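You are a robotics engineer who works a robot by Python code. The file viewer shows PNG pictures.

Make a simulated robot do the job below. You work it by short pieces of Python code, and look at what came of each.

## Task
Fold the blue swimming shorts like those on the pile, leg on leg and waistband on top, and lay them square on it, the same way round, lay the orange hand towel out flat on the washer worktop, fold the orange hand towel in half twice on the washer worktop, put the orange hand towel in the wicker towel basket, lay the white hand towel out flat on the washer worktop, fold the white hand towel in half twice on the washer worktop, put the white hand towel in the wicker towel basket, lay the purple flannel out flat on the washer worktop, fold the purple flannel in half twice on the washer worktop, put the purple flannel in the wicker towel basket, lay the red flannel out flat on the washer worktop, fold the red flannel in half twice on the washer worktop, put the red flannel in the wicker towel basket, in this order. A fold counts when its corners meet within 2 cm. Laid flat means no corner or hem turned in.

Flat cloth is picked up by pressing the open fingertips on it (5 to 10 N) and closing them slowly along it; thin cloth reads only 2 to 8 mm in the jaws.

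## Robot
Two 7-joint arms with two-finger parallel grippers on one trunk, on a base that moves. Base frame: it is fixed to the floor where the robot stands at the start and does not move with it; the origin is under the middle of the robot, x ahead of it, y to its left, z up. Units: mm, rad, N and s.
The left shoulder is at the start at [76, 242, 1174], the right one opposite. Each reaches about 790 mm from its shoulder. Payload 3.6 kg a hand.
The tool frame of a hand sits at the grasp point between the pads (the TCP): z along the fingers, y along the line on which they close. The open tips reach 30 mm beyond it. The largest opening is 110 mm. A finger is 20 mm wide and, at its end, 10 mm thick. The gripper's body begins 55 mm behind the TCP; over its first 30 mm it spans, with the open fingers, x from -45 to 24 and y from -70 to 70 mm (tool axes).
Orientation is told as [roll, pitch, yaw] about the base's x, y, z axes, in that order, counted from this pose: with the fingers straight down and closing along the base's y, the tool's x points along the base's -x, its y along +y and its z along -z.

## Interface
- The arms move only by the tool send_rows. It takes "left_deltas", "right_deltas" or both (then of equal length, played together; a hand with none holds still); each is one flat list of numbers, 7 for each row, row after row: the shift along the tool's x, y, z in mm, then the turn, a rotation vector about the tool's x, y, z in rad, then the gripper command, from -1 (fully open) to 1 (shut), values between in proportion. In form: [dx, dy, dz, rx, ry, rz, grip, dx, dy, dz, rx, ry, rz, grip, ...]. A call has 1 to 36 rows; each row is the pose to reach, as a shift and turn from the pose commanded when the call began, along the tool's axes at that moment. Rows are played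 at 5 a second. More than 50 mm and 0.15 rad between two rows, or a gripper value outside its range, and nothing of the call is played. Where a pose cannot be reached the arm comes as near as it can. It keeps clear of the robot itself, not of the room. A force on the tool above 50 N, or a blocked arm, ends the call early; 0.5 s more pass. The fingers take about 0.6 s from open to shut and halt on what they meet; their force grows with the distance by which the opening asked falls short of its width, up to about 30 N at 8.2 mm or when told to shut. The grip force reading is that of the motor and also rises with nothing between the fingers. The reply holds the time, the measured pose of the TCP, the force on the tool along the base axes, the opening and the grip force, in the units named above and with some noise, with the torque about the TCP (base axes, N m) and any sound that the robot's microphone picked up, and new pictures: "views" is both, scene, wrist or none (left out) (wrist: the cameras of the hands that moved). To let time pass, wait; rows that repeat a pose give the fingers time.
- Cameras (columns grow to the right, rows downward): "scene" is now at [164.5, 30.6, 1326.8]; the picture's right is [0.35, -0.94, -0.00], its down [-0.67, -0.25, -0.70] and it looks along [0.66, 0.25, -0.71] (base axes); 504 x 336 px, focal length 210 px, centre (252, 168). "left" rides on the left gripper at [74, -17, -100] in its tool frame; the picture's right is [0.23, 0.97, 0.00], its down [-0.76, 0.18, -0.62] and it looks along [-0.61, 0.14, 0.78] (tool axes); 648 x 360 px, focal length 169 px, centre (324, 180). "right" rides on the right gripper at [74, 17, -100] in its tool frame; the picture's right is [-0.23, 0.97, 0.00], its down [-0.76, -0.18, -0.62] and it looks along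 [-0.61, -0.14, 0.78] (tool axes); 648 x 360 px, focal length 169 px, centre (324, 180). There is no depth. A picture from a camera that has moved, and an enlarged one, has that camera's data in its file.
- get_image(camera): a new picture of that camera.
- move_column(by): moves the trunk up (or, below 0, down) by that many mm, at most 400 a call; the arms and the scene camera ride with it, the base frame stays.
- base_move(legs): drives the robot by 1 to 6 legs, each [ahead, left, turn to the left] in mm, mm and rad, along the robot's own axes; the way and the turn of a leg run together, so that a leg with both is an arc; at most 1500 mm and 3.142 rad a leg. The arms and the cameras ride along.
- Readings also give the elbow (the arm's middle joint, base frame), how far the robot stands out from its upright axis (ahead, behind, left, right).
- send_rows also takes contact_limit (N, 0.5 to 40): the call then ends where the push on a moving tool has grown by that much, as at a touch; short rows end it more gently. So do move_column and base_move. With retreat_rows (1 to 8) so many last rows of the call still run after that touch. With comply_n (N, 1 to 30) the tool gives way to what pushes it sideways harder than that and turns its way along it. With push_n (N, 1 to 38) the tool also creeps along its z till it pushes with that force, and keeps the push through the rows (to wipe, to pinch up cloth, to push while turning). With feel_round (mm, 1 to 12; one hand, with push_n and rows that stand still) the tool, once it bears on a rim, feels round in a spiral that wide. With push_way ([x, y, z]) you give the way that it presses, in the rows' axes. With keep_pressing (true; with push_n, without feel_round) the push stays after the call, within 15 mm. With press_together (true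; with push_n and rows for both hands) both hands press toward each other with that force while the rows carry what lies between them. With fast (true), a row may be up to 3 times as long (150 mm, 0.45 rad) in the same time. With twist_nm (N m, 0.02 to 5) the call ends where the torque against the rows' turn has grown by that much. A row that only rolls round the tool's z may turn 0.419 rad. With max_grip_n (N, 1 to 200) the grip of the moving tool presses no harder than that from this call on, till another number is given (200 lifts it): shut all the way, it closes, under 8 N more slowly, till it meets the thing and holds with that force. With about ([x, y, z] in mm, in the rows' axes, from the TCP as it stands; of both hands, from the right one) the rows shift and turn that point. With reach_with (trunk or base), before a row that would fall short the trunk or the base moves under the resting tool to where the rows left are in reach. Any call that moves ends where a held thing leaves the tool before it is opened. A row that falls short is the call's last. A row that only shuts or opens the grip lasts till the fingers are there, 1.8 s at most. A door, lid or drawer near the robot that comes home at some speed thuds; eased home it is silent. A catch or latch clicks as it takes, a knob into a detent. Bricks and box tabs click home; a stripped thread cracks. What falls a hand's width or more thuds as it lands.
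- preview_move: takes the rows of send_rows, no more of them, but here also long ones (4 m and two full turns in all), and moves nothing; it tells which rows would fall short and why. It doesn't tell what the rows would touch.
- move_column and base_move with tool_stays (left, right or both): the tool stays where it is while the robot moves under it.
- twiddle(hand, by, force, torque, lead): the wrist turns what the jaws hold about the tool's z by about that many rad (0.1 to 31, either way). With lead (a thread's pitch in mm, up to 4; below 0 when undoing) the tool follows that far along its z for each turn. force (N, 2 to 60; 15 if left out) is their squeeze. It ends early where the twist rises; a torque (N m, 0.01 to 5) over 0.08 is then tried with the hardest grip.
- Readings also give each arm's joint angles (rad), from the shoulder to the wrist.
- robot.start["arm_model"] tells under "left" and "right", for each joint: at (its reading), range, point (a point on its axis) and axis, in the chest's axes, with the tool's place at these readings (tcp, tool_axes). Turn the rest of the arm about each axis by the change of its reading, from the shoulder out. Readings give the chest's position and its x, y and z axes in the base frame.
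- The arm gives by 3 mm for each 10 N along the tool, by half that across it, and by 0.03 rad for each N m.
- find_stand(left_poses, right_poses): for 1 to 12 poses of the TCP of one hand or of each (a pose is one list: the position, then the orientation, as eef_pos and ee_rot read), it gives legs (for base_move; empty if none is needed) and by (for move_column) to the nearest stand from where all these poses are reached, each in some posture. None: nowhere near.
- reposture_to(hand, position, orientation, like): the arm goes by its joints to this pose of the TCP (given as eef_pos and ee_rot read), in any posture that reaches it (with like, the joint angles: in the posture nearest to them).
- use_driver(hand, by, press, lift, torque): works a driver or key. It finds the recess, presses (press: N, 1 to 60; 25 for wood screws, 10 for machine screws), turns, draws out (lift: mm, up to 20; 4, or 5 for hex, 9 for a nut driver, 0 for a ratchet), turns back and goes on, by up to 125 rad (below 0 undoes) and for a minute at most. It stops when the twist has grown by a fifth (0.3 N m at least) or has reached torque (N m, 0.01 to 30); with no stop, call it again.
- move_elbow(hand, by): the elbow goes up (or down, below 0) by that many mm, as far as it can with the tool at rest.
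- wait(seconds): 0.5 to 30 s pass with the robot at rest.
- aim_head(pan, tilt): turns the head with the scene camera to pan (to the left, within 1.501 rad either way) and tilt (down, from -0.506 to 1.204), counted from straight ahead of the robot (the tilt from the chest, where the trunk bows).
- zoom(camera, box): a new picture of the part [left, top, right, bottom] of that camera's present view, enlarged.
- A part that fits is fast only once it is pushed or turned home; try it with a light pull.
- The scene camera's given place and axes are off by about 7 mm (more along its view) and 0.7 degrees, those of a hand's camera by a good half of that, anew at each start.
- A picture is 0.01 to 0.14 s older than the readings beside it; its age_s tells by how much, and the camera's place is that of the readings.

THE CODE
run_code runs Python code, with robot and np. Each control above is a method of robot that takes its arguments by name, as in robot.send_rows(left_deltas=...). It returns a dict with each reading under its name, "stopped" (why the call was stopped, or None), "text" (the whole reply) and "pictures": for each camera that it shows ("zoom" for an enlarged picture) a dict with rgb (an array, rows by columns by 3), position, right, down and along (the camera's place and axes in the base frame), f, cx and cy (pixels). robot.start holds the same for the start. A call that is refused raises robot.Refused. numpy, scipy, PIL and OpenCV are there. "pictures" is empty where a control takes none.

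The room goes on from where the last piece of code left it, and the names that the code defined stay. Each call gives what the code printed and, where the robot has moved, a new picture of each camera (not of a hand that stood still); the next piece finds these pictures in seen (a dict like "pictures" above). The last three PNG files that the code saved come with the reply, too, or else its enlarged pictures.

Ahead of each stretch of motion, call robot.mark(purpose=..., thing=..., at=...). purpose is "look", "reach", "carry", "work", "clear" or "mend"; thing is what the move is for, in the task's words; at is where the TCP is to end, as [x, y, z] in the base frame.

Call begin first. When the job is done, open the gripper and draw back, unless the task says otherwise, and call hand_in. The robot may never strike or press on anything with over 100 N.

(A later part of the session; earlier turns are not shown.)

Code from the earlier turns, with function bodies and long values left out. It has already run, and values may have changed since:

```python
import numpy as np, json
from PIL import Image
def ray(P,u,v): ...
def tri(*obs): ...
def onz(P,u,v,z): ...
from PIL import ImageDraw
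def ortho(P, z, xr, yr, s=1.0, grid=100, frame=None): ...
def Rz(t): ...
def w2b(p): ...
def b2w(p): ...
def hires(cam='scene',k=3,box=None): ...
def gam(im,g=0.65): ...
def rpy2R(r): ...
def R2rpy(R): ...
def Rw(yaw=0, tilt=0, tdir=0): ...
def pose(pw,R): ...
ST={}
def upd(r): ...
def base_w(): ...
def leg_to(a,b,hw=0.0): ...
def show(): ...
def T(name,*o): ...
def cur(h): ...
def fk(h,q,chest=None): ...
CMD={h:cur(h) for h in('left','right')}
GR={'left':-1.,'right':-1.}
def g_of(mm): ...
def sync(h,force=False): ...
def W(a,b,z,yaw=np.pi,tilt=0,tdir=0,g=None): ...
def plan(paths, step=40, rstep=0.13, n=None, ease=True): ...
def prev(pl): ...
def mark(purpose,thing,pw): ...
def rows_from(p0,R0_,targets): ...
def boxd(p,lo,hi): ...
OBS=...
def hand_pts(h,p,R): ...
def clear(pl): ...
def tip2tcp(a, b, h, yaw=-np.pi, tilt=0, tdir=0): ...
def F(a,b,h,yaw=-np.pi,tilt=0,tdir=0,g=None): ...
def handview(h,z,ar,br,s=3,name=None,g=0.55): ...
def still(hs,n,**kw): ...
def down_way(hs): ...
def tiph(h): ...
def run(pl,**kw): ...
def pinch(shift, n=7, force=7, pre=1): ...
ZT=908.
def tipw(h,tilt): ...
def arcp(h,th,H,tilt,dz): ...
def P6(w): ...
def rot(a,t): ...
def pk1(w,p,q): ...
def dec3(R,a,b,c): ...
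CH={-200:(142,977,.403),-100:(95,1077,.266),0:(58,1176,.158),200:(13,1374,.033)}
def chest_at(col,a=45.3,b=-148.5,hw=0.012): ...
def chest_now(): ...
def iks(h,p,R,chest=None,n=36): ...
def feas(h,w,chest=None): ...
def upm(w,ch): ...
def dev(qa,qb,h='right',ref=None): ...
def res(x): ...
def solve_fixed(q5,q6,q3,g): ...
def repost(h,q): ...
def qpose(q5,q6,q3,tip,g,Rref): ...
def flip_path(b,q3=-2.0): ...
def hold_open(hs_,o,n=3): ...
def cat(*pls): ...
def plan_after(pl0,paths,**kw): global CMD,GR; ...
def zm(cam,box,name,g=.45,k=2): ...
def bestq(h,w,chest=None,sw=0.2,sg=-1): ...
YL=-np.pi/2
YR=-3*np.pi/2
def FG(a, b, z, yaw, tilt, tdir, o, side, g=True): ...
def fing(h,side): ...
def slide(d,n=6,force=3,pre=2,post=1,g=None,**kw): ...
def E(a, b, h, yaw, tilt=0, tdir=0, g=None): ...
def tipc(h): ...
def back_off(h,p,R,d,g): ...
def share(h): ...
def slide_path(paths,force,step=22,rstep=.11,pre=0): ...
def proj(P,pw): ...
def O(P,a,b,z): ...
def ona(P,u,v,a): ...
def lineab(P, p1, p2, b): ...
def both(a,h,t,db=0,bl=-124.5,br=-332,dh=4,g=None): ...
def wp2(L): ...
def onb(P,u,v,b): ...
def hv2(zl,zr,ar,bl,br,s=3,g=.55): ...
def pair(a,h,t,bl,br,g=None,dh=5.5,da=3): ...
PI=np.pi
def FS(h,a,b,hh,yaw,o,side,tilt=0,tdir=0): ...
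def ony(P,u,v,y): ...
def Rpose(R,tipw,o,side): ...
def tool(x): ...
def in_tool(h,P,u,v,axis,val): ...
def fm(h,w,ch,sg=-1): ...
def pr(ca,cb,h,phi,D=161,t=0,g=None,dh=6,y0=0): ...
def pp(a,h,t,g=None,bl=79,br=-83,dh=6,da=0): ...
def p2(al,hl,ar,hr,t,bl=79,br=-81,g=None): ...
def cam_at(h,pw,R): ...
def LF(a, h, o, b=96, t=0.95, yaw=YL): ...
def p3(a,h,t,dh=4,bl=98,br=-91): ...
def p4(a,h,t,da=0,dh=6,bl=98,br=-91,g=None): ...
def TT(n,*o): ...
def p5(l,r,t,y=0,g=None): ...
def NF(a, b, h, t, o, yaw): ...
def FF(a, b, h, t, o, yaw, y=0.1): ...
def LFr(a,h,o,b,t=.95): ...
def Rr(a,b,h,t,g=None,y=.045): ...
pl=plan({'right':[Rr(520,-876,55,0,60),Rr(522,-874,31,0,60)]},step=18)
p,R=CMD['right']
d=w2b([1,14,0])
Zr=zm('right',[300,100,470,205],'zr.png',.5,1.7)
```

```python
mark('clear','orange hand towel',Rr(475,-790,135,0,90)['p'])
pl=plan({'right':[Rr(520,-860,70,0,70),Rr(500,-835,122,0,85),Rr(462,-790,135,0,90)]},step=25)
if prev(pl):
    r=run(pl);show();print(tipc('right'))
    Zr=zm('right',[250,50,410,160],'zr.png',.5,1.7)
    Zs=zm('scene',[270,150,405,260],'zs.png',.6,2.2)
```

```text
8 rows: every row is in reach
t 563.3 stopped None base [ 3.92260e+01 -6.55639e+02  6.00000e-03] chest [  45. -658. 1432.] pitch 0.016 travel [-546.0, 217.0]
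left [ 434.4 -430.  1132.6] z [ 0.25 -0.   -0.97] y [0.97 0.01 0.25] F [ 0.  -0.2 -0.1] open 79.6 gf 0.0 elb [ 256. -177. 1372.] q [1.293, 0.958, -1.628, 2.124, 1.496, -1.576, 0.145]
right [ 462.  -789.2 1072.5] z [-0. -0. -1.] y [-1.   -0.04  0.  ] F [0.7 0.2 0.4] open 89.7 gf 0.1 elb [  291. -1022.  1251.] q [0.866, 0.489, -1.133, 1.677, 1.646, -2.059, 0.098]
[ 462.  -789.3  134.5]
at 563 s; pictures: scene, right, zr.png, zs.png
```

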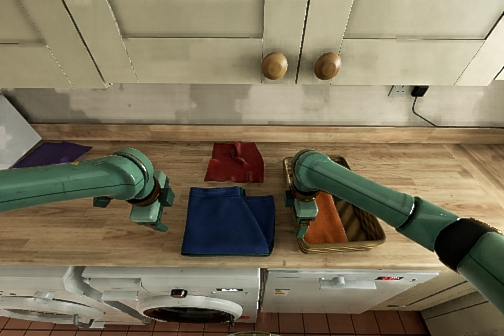

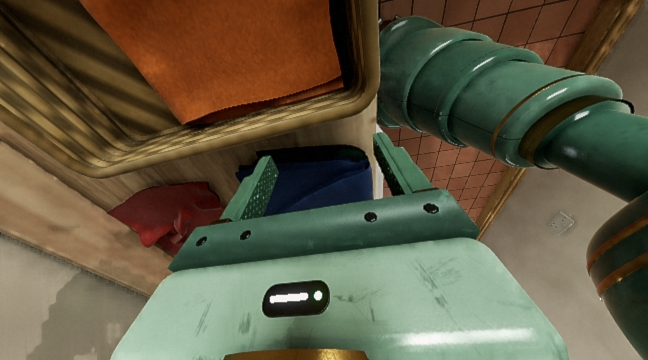

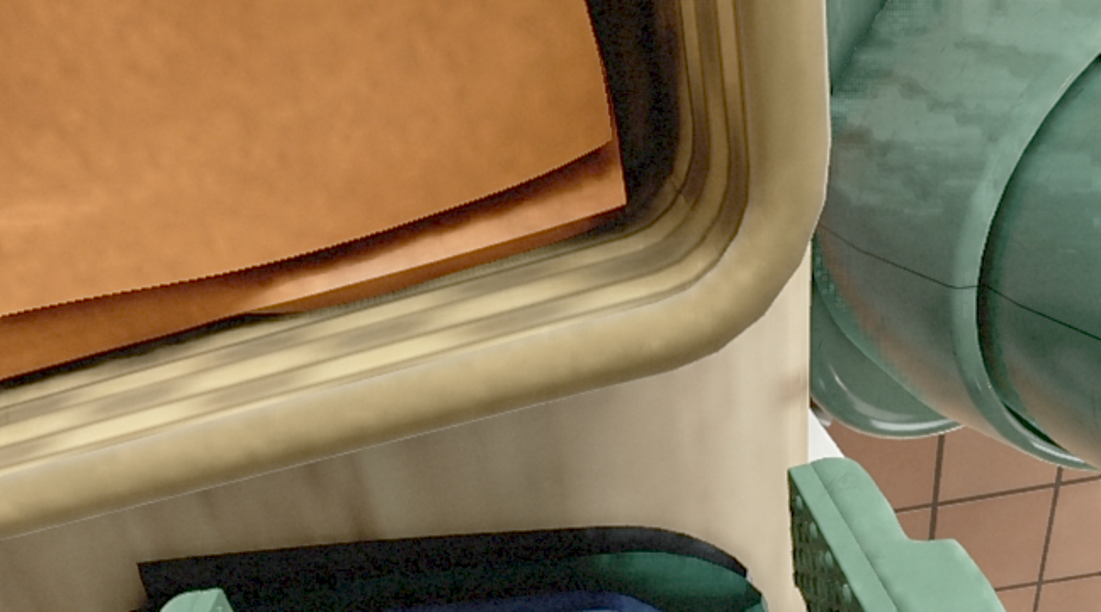

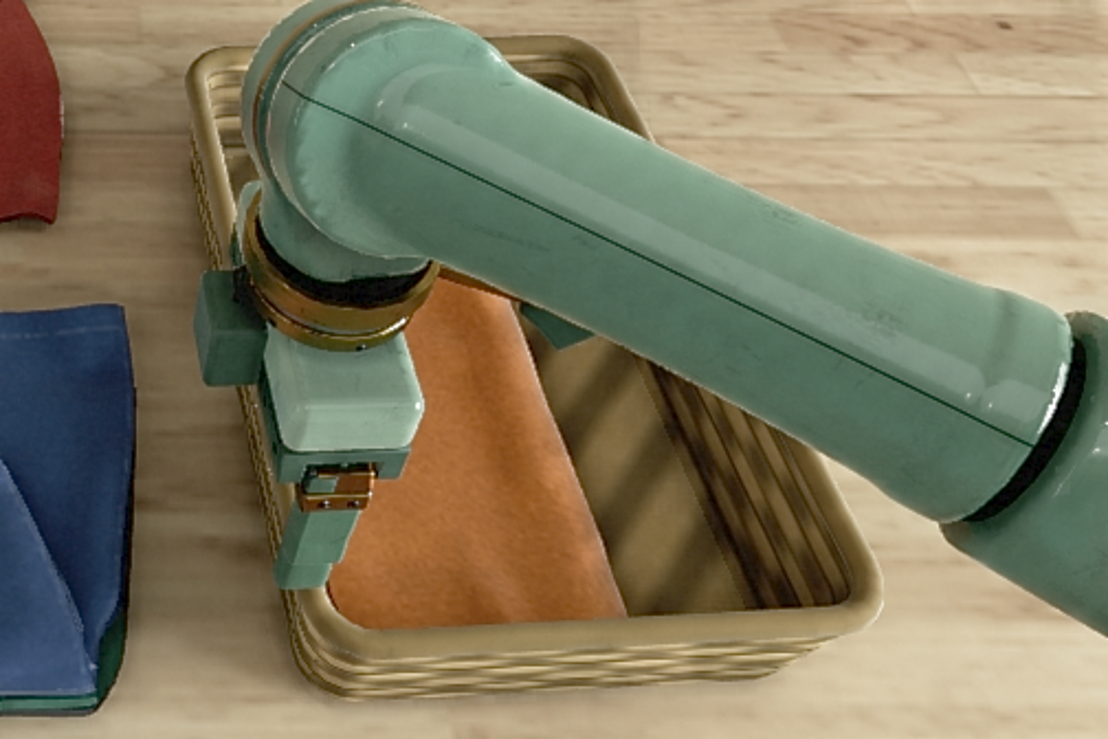

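```python
mark('reach','white hand towel',E(530,460,12,YR)['p'])
L=[(E(470,-450,205,YL,.1,0,110),E(490,-745,190,YR,0,0,110)),(E(510,-470,215,YL,0,0,110),E(510,-690,215,YR,0,0,110))]
pl=plan(wp2(L),step=35)
if prev(pl) and clear(pl):
    r=run(pl)
    r=upd(robot.base_move(legs=[leg_to(38,470,0.0)]));sync('left',True);sync('right',True);print(r['stopped']);show();print(tipc('left'),tipc('right'))
    PL,PR=hv2(ZT+6,ZT+12,(350,720),(380,760),(380,760),s=1.8,g=.9)
```

```text
6 rows: every row is in reach
clearances {}
None
t 572.1 stopped None base [ 3.75060e+01  4.68458e+02 -3.00000e-03] chest [  44.  469. 1432.] pitch 0.016 travel [-546.0, 217.0]
left [ 508.9  657.2 1152.7] z [ 0. -0. -1.] y [1. 0. 0.] F [-0.1 -0.3  0. ] open 109.7 gf 0.0 elb [ 324.  877. 1385.] q [1.41, 0.649, -1.6, 1.616, 1.953, -1.73, -0.063]
right [ 509.2  437.6 1152.7] z [-0.  0. -1.] y [-1.  0.  0.] F [0.7 0.2 0.4] open 110.0 gf 0.1 elb [ 349.  198. 1306.] q [1.136, 0.182, -1.19, 1.382, 1.838, -2.178, 0.265]
[509.  657.1 214.7] [509.1 437.6 214.7]
at 572 s; pictures: scene, right, left, lr.png
```

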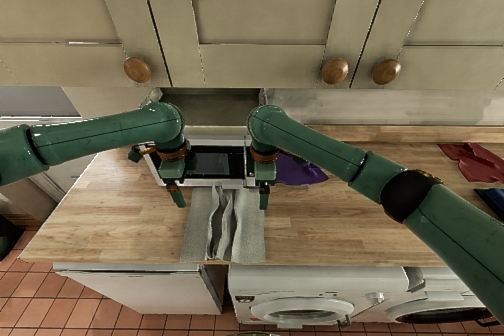

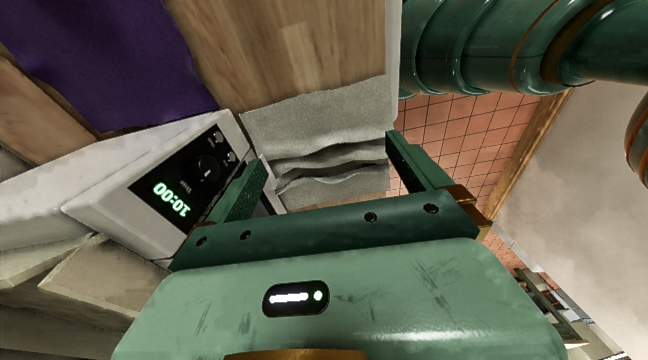

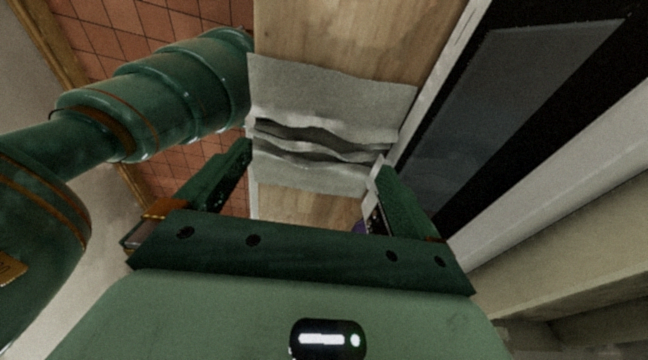

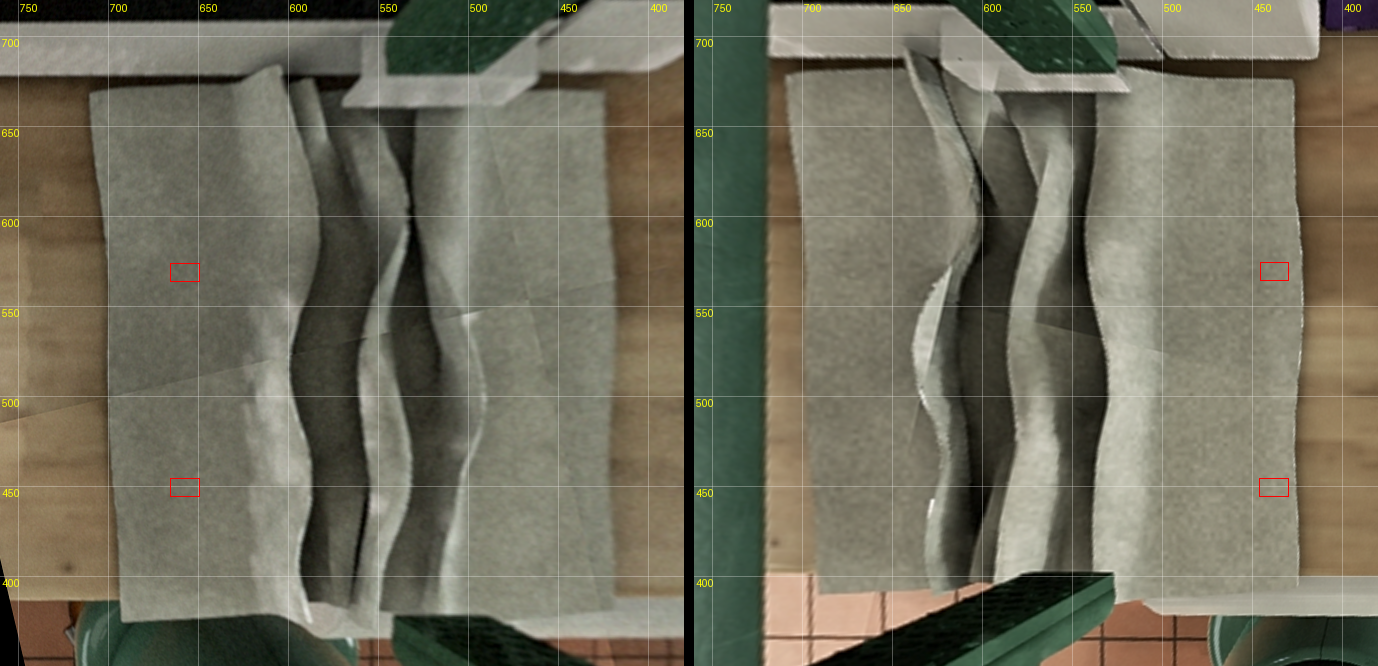

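```python
r=upd(robot.move_column(by=-125));sync('left',True);sync('right',True)
L=[(E(524,670,40,YL,0,0,110),E(528,450,46,YR,0,0,110)),(E(527,672,6,YL,0,0,110),E(531,452,12.5,YR,0,0,110))]
pl=plan(wp2(L),step=24)
if prev(pl) and clear(pl):
    r=run(pl);show();print(tipc('left'),tipc('right'))
    PL,PR=hv2(ZT+9,ZT+11,(350,720),(560,760),(370,570),s=2.2,g=.9)
```

```text
6 rows: every row is in reach
clearances {('left', 'mwhandle'): 60}
t 575.8 stopped None base [ 3.75710e+01  4.68333e+02 -3.00000e-03] chest [  61.  469. 1307.] pitch 0.062 travel [-421.0, 342.0]
left [527.6 672.1 943.1] z [ 0. -0. -1.] y [1. 0. 0.] F [ 0.7 -0.4  1.9] open 109.7 gf 0.1 elb [ 328.  870. 1203.] q [1.237, 0.627, -1.529, 1.487, 1.749, -1.62, -0.202]
right [531.3 452.1 949.3] z [ 0. -0. -1.] y [-1.  0. -0.] F [ 0.5 -0.1  0.9] open 110.0 gf 0.1 elb [ 369.  215. 1183.] q [1.22, 0.133, -1.473, 1.194, 1.712, -1.752, 0.038]
[527.6 672.    5.1] [531.4 452.1  11.3]
at 576 s; pictures: scene, right, left, lr.png
```

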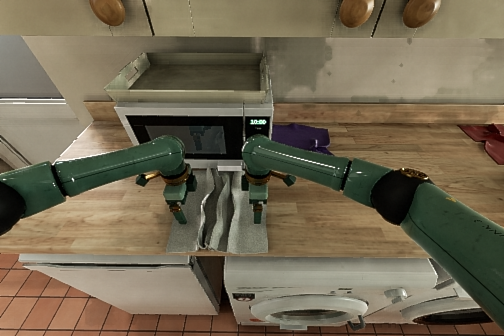

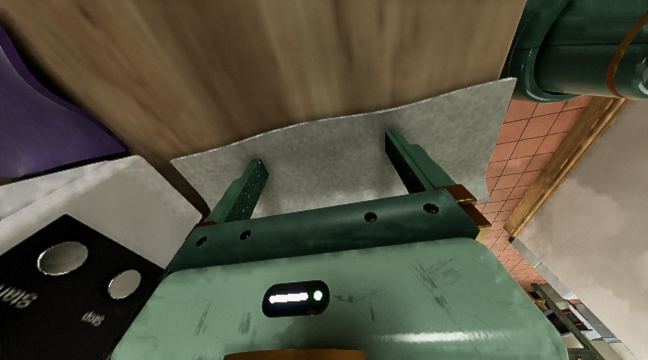

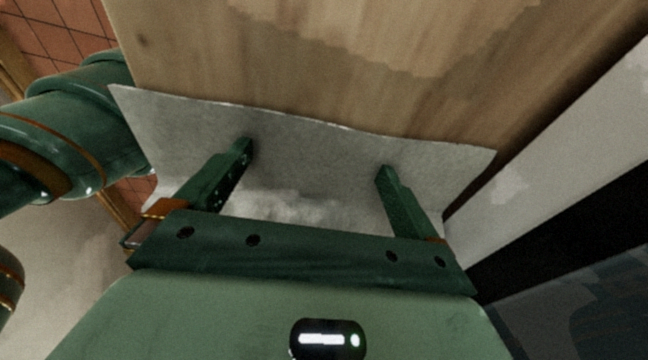

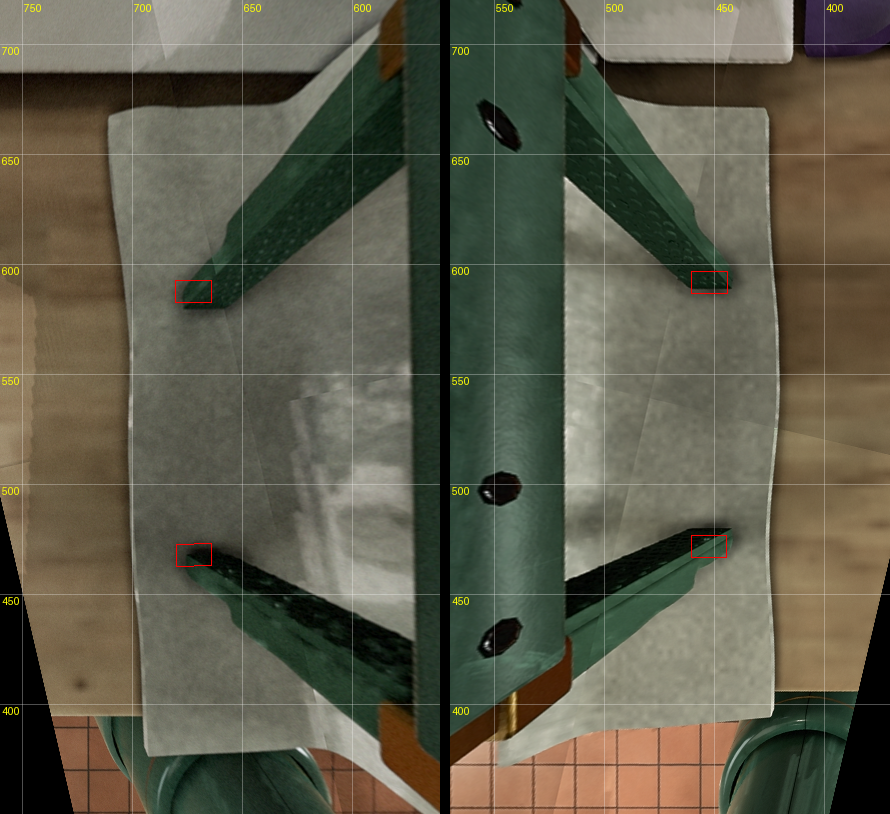

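```python
mark('work','white hand towel',E(535,290,11,YR)['p'])
r=slide({'left':(0,0),'right':(3,-150)},n=8,force=4.5,pre=2,post=1);show();print(tipc('left'),tipc('right'))
Ps=hires('scene',3,[150,130,350,270]);gam(ortho(Ps,ZT+4,(350,720),(200,760),2,grid=50,frame=w2b),.9).save('o.png')
Zs=zm('scene',[155,150,335,270],'zs.png',.9,2.2)
```

```text
t 578.4 stopped None base [ 3.74760e+01  4.68363e+02 -3.00000e-03] chest [  60.  469. 1307.] pitch 0.061 travel [-421.0, 342.0]
left [527.6 672.1 942.8] z [ 0. -0. -1.] y [1. 0. 0.] F [ 1.5 -0.5  3.8] open 109.7 gf 0.1 elb [ 328.  870. 1203.] q [1.236, 0.627, -1.529, 1.485, 1.745, -1.618, -0.204]
right [534.2 303.  948.6] z [ 0.01  0.   -1.  ] y [-1.   -0.   -0.01] F [-0.1  2.   5.3] open 110.0 gf 0.1 elb [ 338.   94. 1186.] q [1.18, 0.534, -1.419, 1.45, 1.721, -1.726, -0.127]
[527.6 672.    4.8] [534.4 303.   10.6]
at 578 s; pictures: scene, right, o.png, zs.png
```

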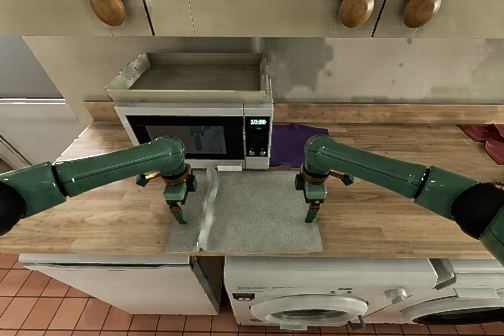

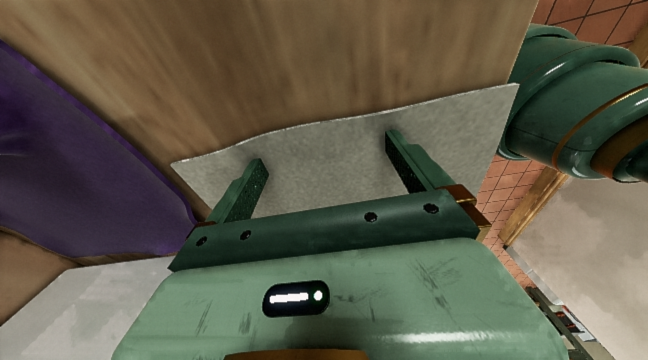

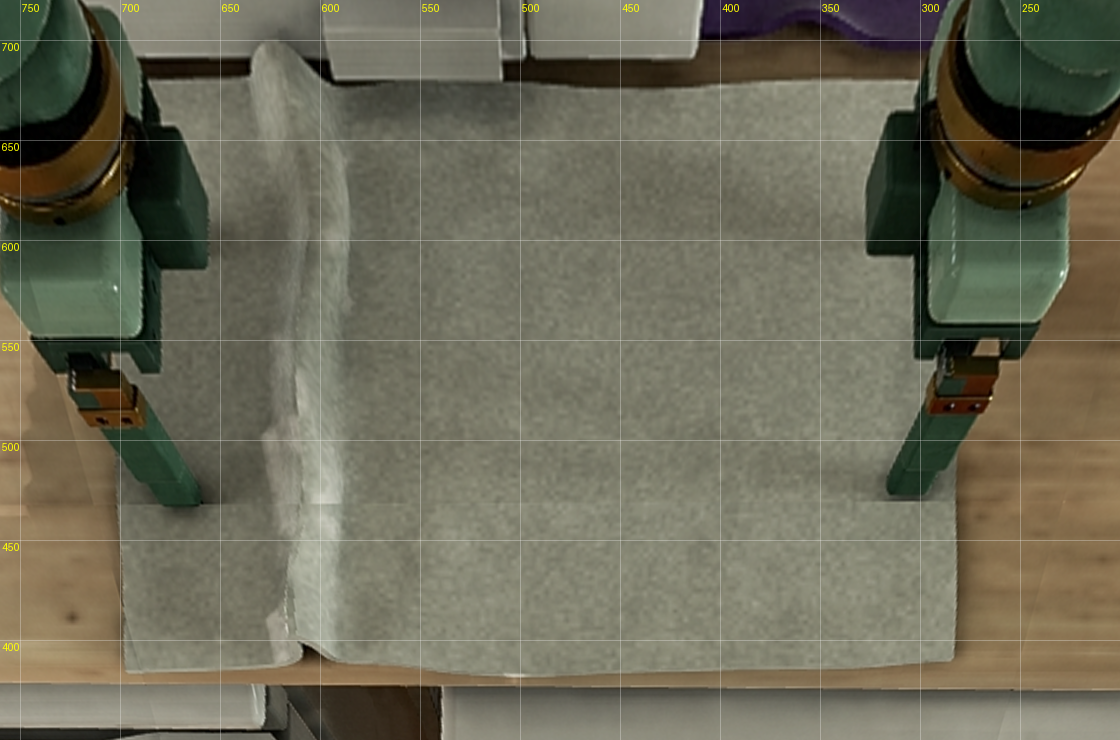

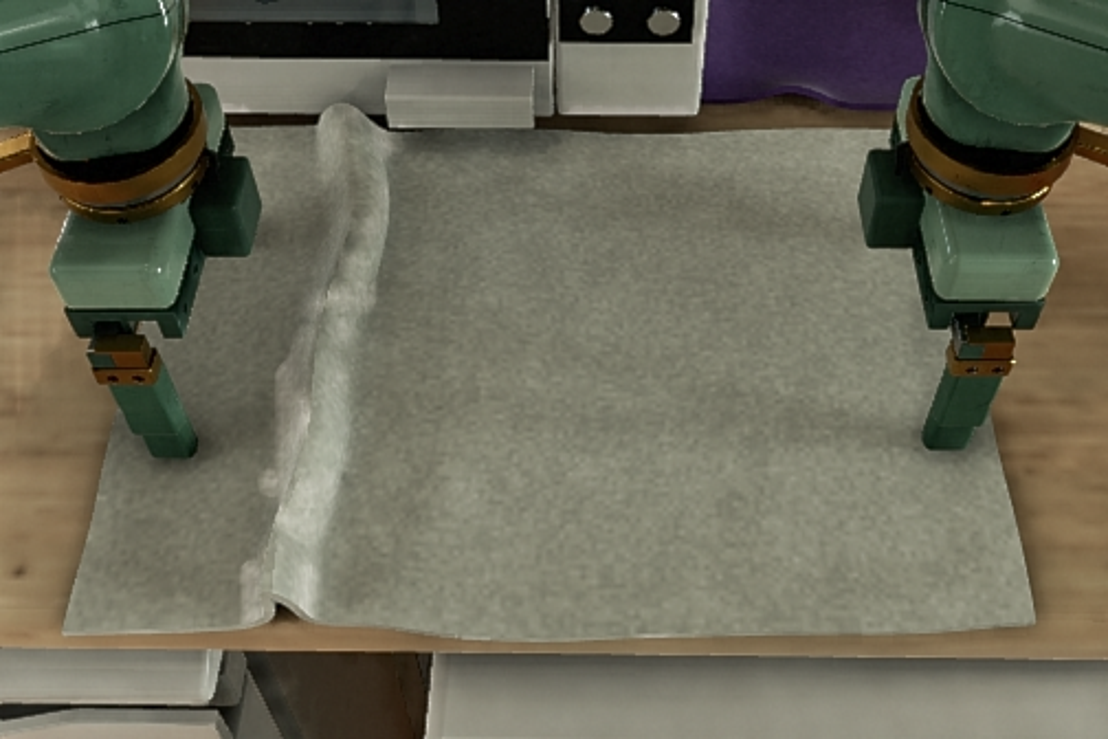

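```python
pL,RL=CMD['left'];pR,RR=CMD['right']
steps=[(0,-14),(0,-28),(0,-38),(-8,-50),(-26,-69),(-46,-90),(-66,-110),(-86,-131),(-106,-151),(-122,-168),(-130,-177),(-130,-179)]
pl={'left':[(pL+w2b([-x*.04,x,0]),RL,GR['left']) for x,_ in steps],'right':[(pR+w2b([-x*.025,y_,0]),RR,GR['right']) for x,y_ in steps]}
if prev(pl):
    r=run(pl,push_n=4.5,push_way=down_way(['left','right']));show();print(tipc('left'),tipc('right'))
    Ps=hires('scene',3,[200,130,420,270]);gam(ortho(Ps,ZT+4,(350,720),(60,620),2,grid=50,frame=w2b),.9).save('o.png')
    Zs=zm('scene',[205,150,395,270],'zs.png',.9,2.2)
```

```text
12 rows: every row is in reach
t 581.2 stopped None base [ 3.74760e+01  4.68363e+02 -3.00000e-03] chest [  60.  470. 1307.] pitch 0.061 travel [-421.0, 342.0]
left [532.  542.  942.4] z [ 0. -0. -1.] y [1. 0. 0.] F [-0.  -1.   3.9] open 109.7 gf 0.1 elb [ 365.  771. 1194.] q [1.258, 0.284, -1.557, 1.3, 1.745, -1.662, -0.028]
right [537.6 124.6 949.4] z [ 0.01  0.   -1.  ] y [-1.   -0.   -0.01] F [0.2 4.7 5.3] open 110.0 gf 0.0 elb [ 278.    8. 1202.] q [1.114, 0.869, -1.304, 1.403, 1.759, -1.642, -0.555]
[532.1 541.9   4.4] [537.9 124.7  11.4]
at 581 s; pictures: scene, right, left, o.png, zs.png
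```

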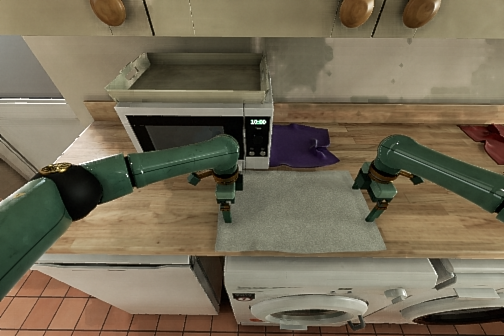

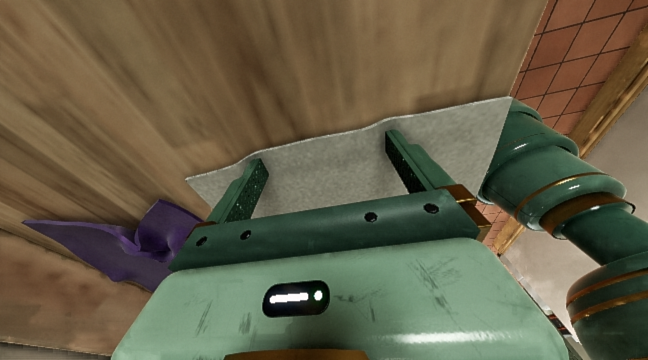

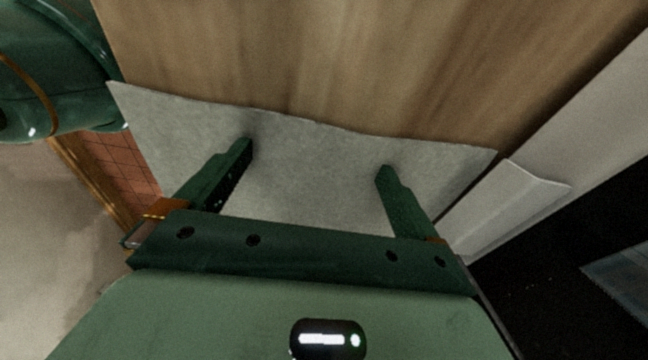

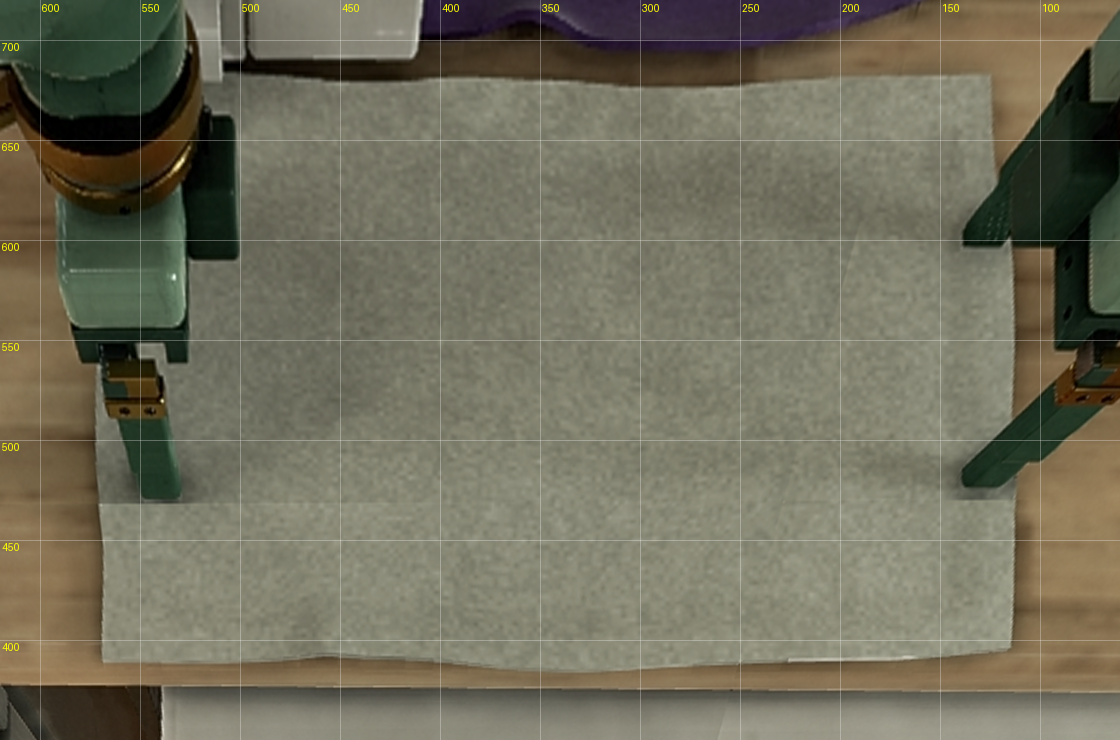

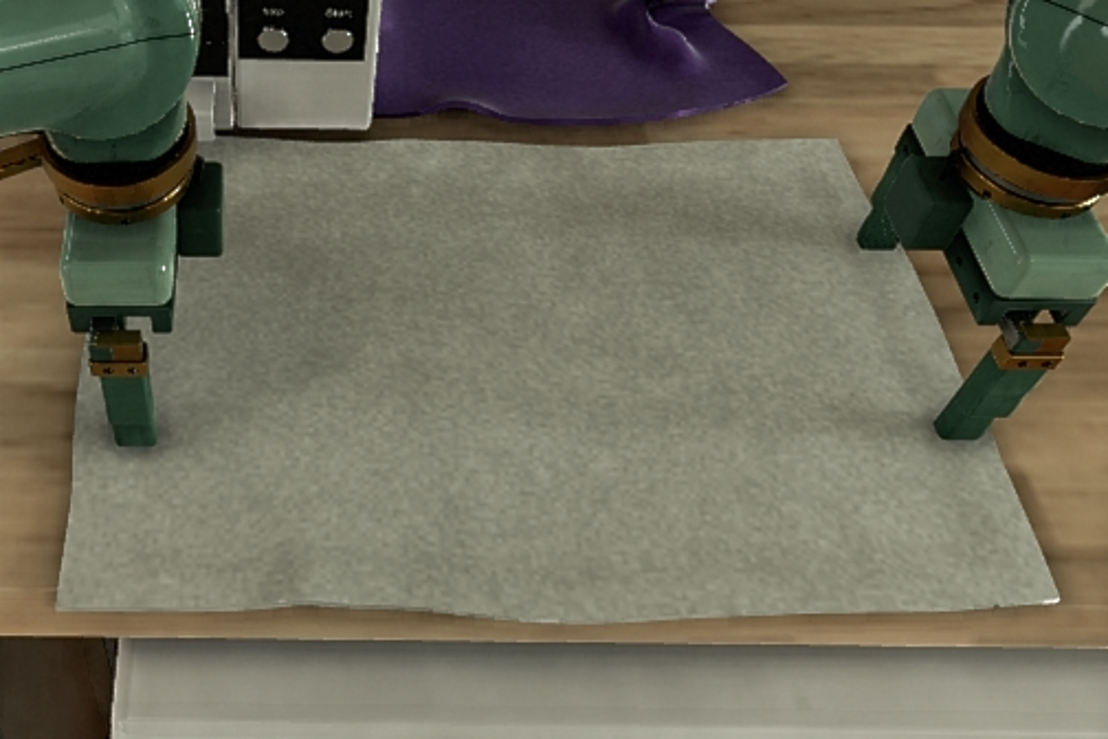

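```python
bw=base_w()
for col,bb in ((130,320),(130,345),(130,370),(90,345)):
    ch=chest_at(col,42,bb,0)
    print('col',col,bb,[ (nm,fm(h,w,ch)) for nm,h,w in [('pinchL','left',E(420,345,3,0,0,0)),('pinchR','right',E(648,352,9,-2*PI,.2,0)),('pinchRpi','right',E(648,352,9,-PI,.2,0)),
        ('upL','left',E(385,415,215,0,0,0)),('upR','right',E(613,415,220,-2*PI,.3,0)),('upRpi','right',E(613,415,220,-PI,.3,0)),('landL','left',E(383,215,12,0,0,0)),('landR','right',E(611,215,18,-2*PI,.2,0)),('landLt','left',E(383,215,12,0,.3,PI/2)),('landRt','right',E(611,215,18,-2*PI,.4,1.1))]])
```

```text
col 130 320 [('pinchL', '0.70/e1.7'), ('pinchR', '--'), ('pinchRpi', '--'), ('upL', '0.35/e2.2'), ('upR', '0.17/e0.8'), ('upRpi', '0.17/e0.8'), ('landL', '0.31/e1.5'), ('landR', '0.72/e1.2'), ('landLt', '0.08/e1.1'), ('landRt', '0.89/e1.3')]
col 130 345 [('pinchL', '0.63/e1.7'), ('pinchR', '0.17/e0.4'), ('pinchRpi', '0.17/e0.4'), ('upL', '0.40/e2.1'), ('upR', '0.28/e1.0'), ('upRpi', '0.28/e1.0'), ('landL', '0.22/e1.4'), ('landR', '0.79/e1.3'), ('landLt', '--'), ('landRt', '0.94/e1.3')]
col 130 370 [('pinchL', '0.55/e1.6'), ('pinchR', '0.31/e0.6'), ('pinchRpi', '0.31/e0.6'), ('upL', '0.45/e2.1'), ('upR', '0.37/e1.1'), ('upRpi', '0.37/e1.1'), ('landL', '0.13/e1.2'), ('landR', '0.85/e1.3'), ('landLt', '--'), ('landRt', '0.99/e1.3')]
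col 90 345 [('pinchL', '0.64/e1.8'), ('pinchR', '0.31/e0.7'), ('pinchRpi', '0.31/e0.7'), ('upL', '0.40/e2.1'), ('upR', '0.29/e1.0'), ('upRpi', '0.29/e1.0'), ('landL', '0.23/e1.5'), ('landR', '0.84/e1.4'), ('landLt', '--'), ('landRt', '0.99/e1.4')]
at 581 s; pictures: none, as the robot has not moved
```

```python
mark('clear','white hand towel',E(600,400,80,-2*PI)['p'])
L=[(E(530,540,40,YL,0,0,110),E(540,128,46,YR,0,0,110)),(E(470,520,75,YL+.7,0,0,90),E(560,250,85,YR-.6,0.05,0,90)),(E(425,480,75,-.3,0,0,72),E(575,385,85,-2*PI+.4,.15,0,72))]
pl=plan(wp2(L),step=36)
if prev(pl) and clear(pl):
    r=run(pl)
    r=upd(robot.base_move(legs=[leg_to(42,365,0.0)]));sync('left',True);sync('right',True);print(r['stopped']);show();print(tipc('left'),tipc('right'))
    Ps=hires('scene',3,[150,130,380,270]);gam(ortho(Ps,ZT+4,(350,720),(60,620),2,grid=50,frame=w2b),.9).save('o.png')
```

```text
13 rows: every row is in reach
clearances {'hands': 29}
None
t 586.9 stopped None base [4.21860e+01 3.68436e+02 8.00000e-03] chest [  66.  367. 1307.] pitch 0.062 travel [-420.0, 343.0]
left [ 431.3  380.2 1011.3] z [ 0.  0. -1.] y [0.29 0.96 0.  ] F [-0.  -0.1  0.2] open 71.7 gf 0.1 elb [ 390.  659. 1265.] q [1.517, 0.248, -1.773, 1.756, 1.906, -1.635, 1.721]
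right [ 575.8  282.6 1019.4] z [ 0.14 -0.01 -0.99] y [-0.39  0.92 -0.06] F [ 0.7 -0.   0.6] open 73.0 gf 0.1 elb [ 381.   49. 1231.] q [1.375, 0.346, -1.496, 1.391, 1.745, -1.744, 1.192]
[431.3 380.2  73.3] [580.1 282.4  81.7]
at 587 s; pictures: scene, right, left, o.png
```

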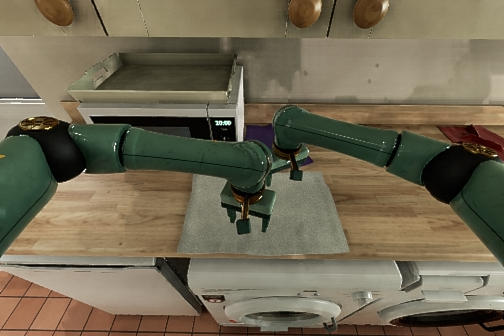

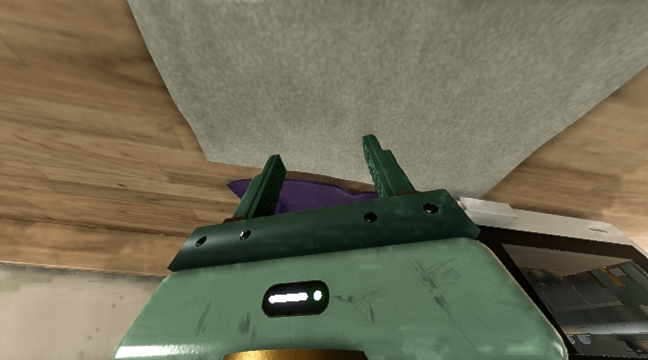

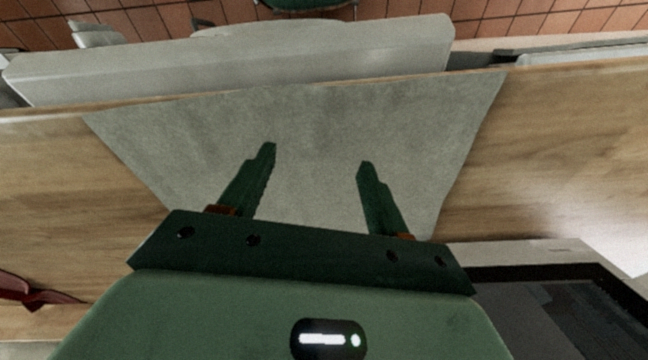

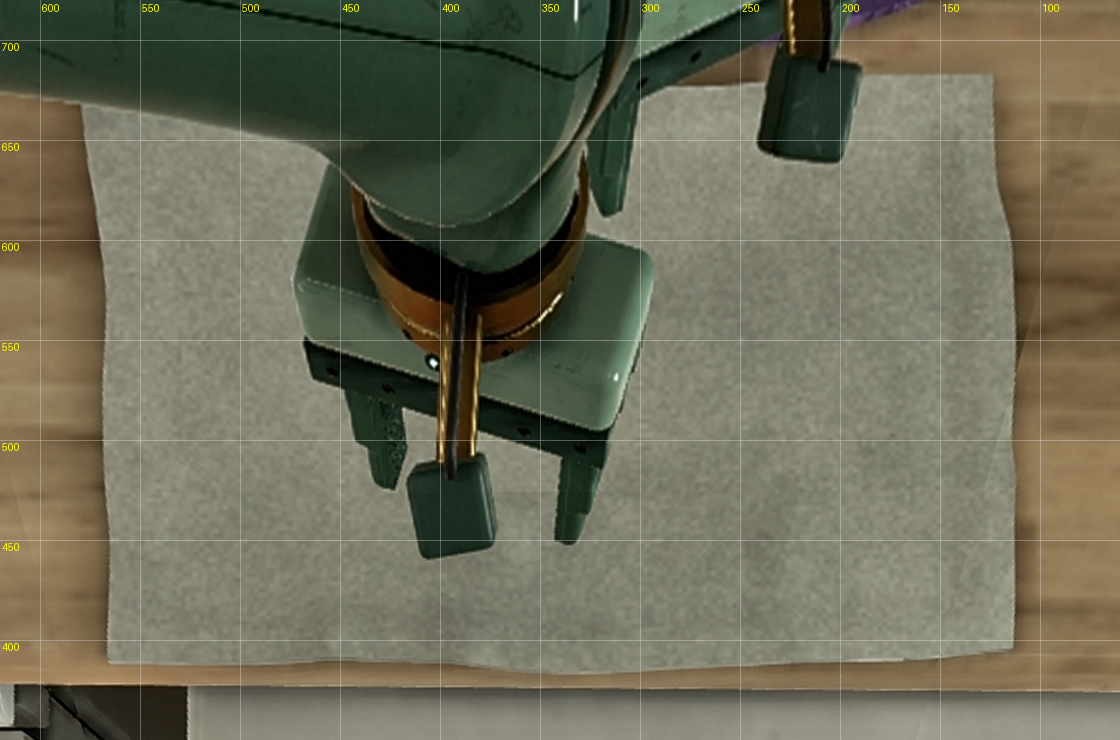

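```python
print(OBS); print(CH)
show()
```

```text
{'cupboard': ([675, -3000, 1328], [1100, 3000, 2200]), 'knobs': ([635, 80, 1345], [700, 290, 1430]), 'microwave': ([690, 425, 900], [1000, 950, 1240]), 'mwhandle': ([650, 520, 900], [700, 660, 960]), 'upstand': ([985, -3000, 900], [1100, 3000, 1010]), 'wall': ([1000, -3000, 900], [1100, 3000, 2200]), 'knobs2': ([635, -860, 1345], [700, -660, 1430])}
{-200: (142, 977, 0.403), -100: (95, 1077, 0.266), 0: (58, 1176, 0.158), 200: (13, 1374, 0.033)}
t 586.9 stopped None base [4.21860e+01 3.68436e+02 8.00000e-03] chest [  66.  367. 1307.] pitch 0.062 travel [-420.0, 343.0]
left [ 431.3  380.2 1011.3] z [ 0.  0. -1.] y [0.29 0.96 0.  ] F [-0.  -0.1  0.2] open 71.7 gf 0.1 elb [ 390.  659. 1265.] q [1.517, 0.248, -1.773, 1.756, 1.906, -1.635, 1.721]
right [ 575.8  282.6 1019.4] z [ 0.14 -0.01 -0.99] y [-0.39  0.92 -0.06] F [ 0.7 -0.   0.6] open 73.0 gf 0.1 elb [ 381.   49. 1231.] q [1.375, 0.346, -1.496, 1.391, 1.745, -1.744, 1.192]
at 587 s; pictures: none, as the robot has not moved
```

```python
P=hires('scene',3)
Image.fromarray(P['rgb']).save('s.png')
gam(ortho(P,ZT+3,(330,760),(40,660),2,grid=50,frame=w2b),.9).save('o.png')
```

```text
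at 587 s; pictures: s.png, o.png
```

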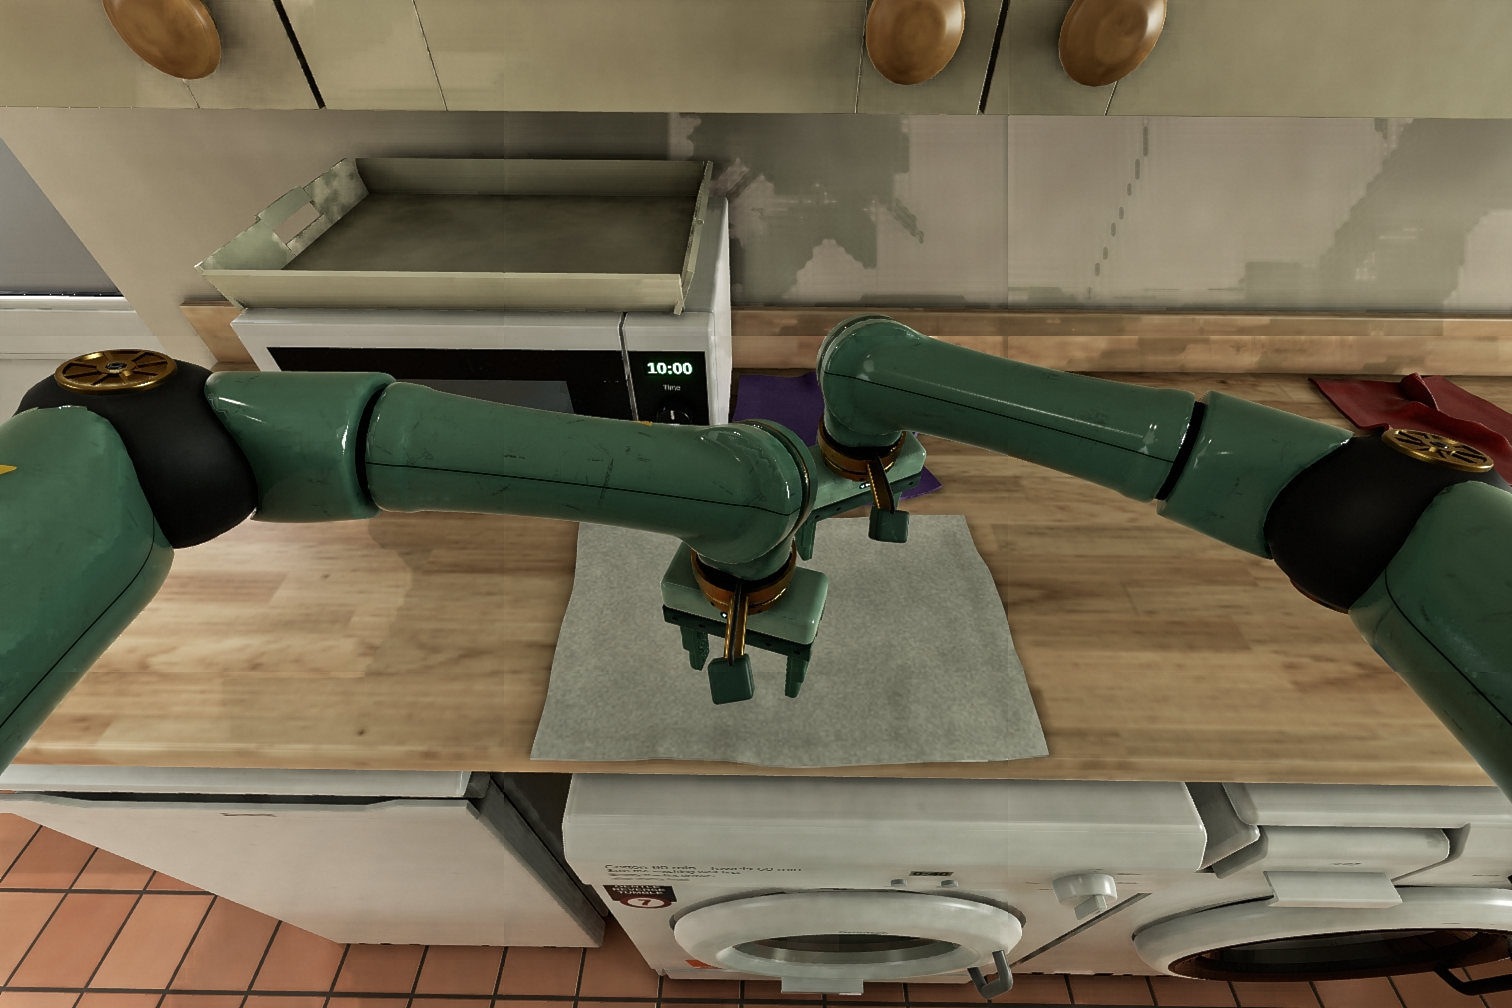

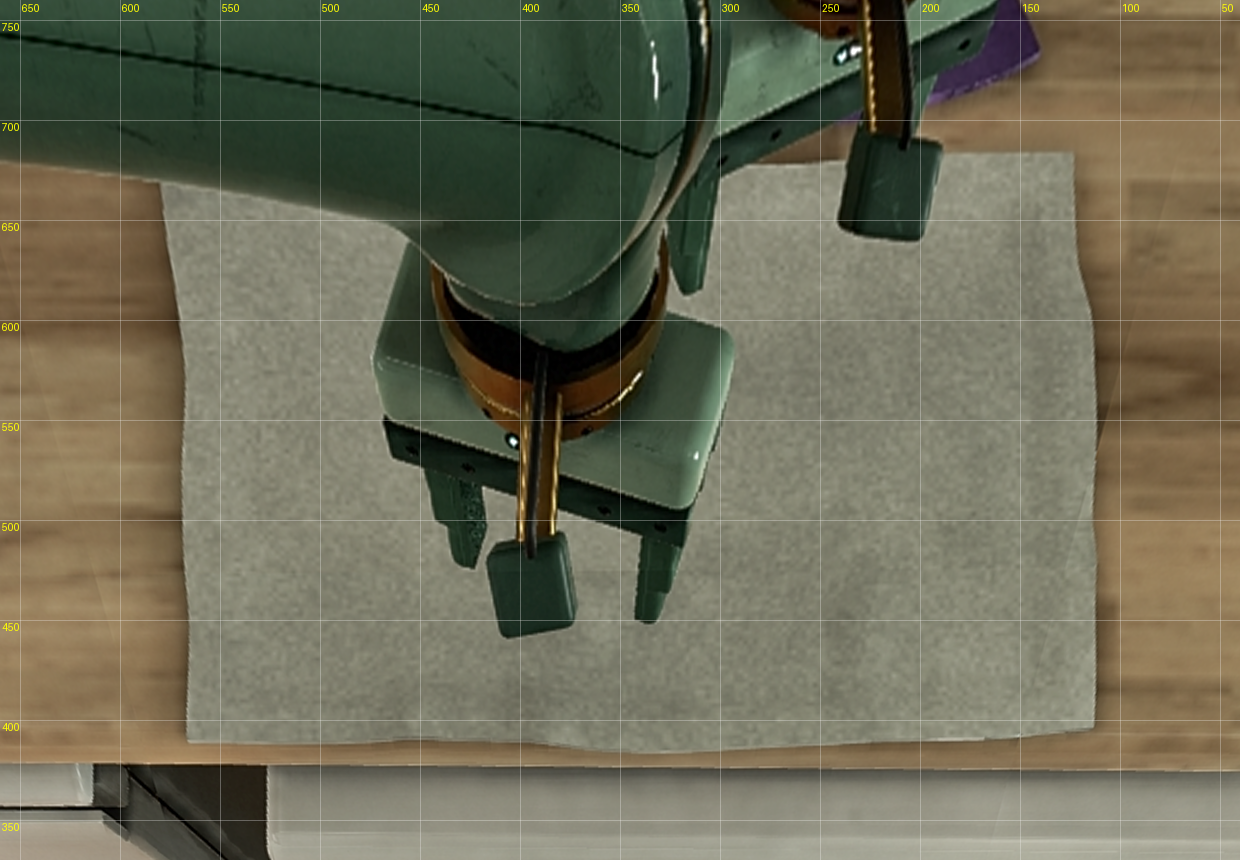

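```python
im=Image.fromarray(P['rgb']).copy()
k=4
box=(620,480,960,740)
c=gam(im.crop(box).resize(((box[2]-box[0])*k,(box[3]-box[1])*k),Image.BICUBIC),.8);D=ImageDraw.Draw(c)
for h in('left','right'):
    p,R=cur(h);o=ST[h+'_opening']
    for sy in(-1,1):
        cs=[proj(P,b2w(p+R@np.array([x,sy*(o/2+y),30]))) for x,y in((-8,0),(8,0),(8,10),(-8,10))]
        D.polygon([((u-box[0])*k,(v-box[1])*k) for u,v in cs],outline=(255,0,0))
c.save('c.png')
PL=hires('left',2);PR=hires('right',2)
gam(PL['rgb'],.9).save('l.png');gam(PR['rgb'],.9).save('r.png')
```

```text
at 587 s; pictures: c.png, l.png, r.png
```

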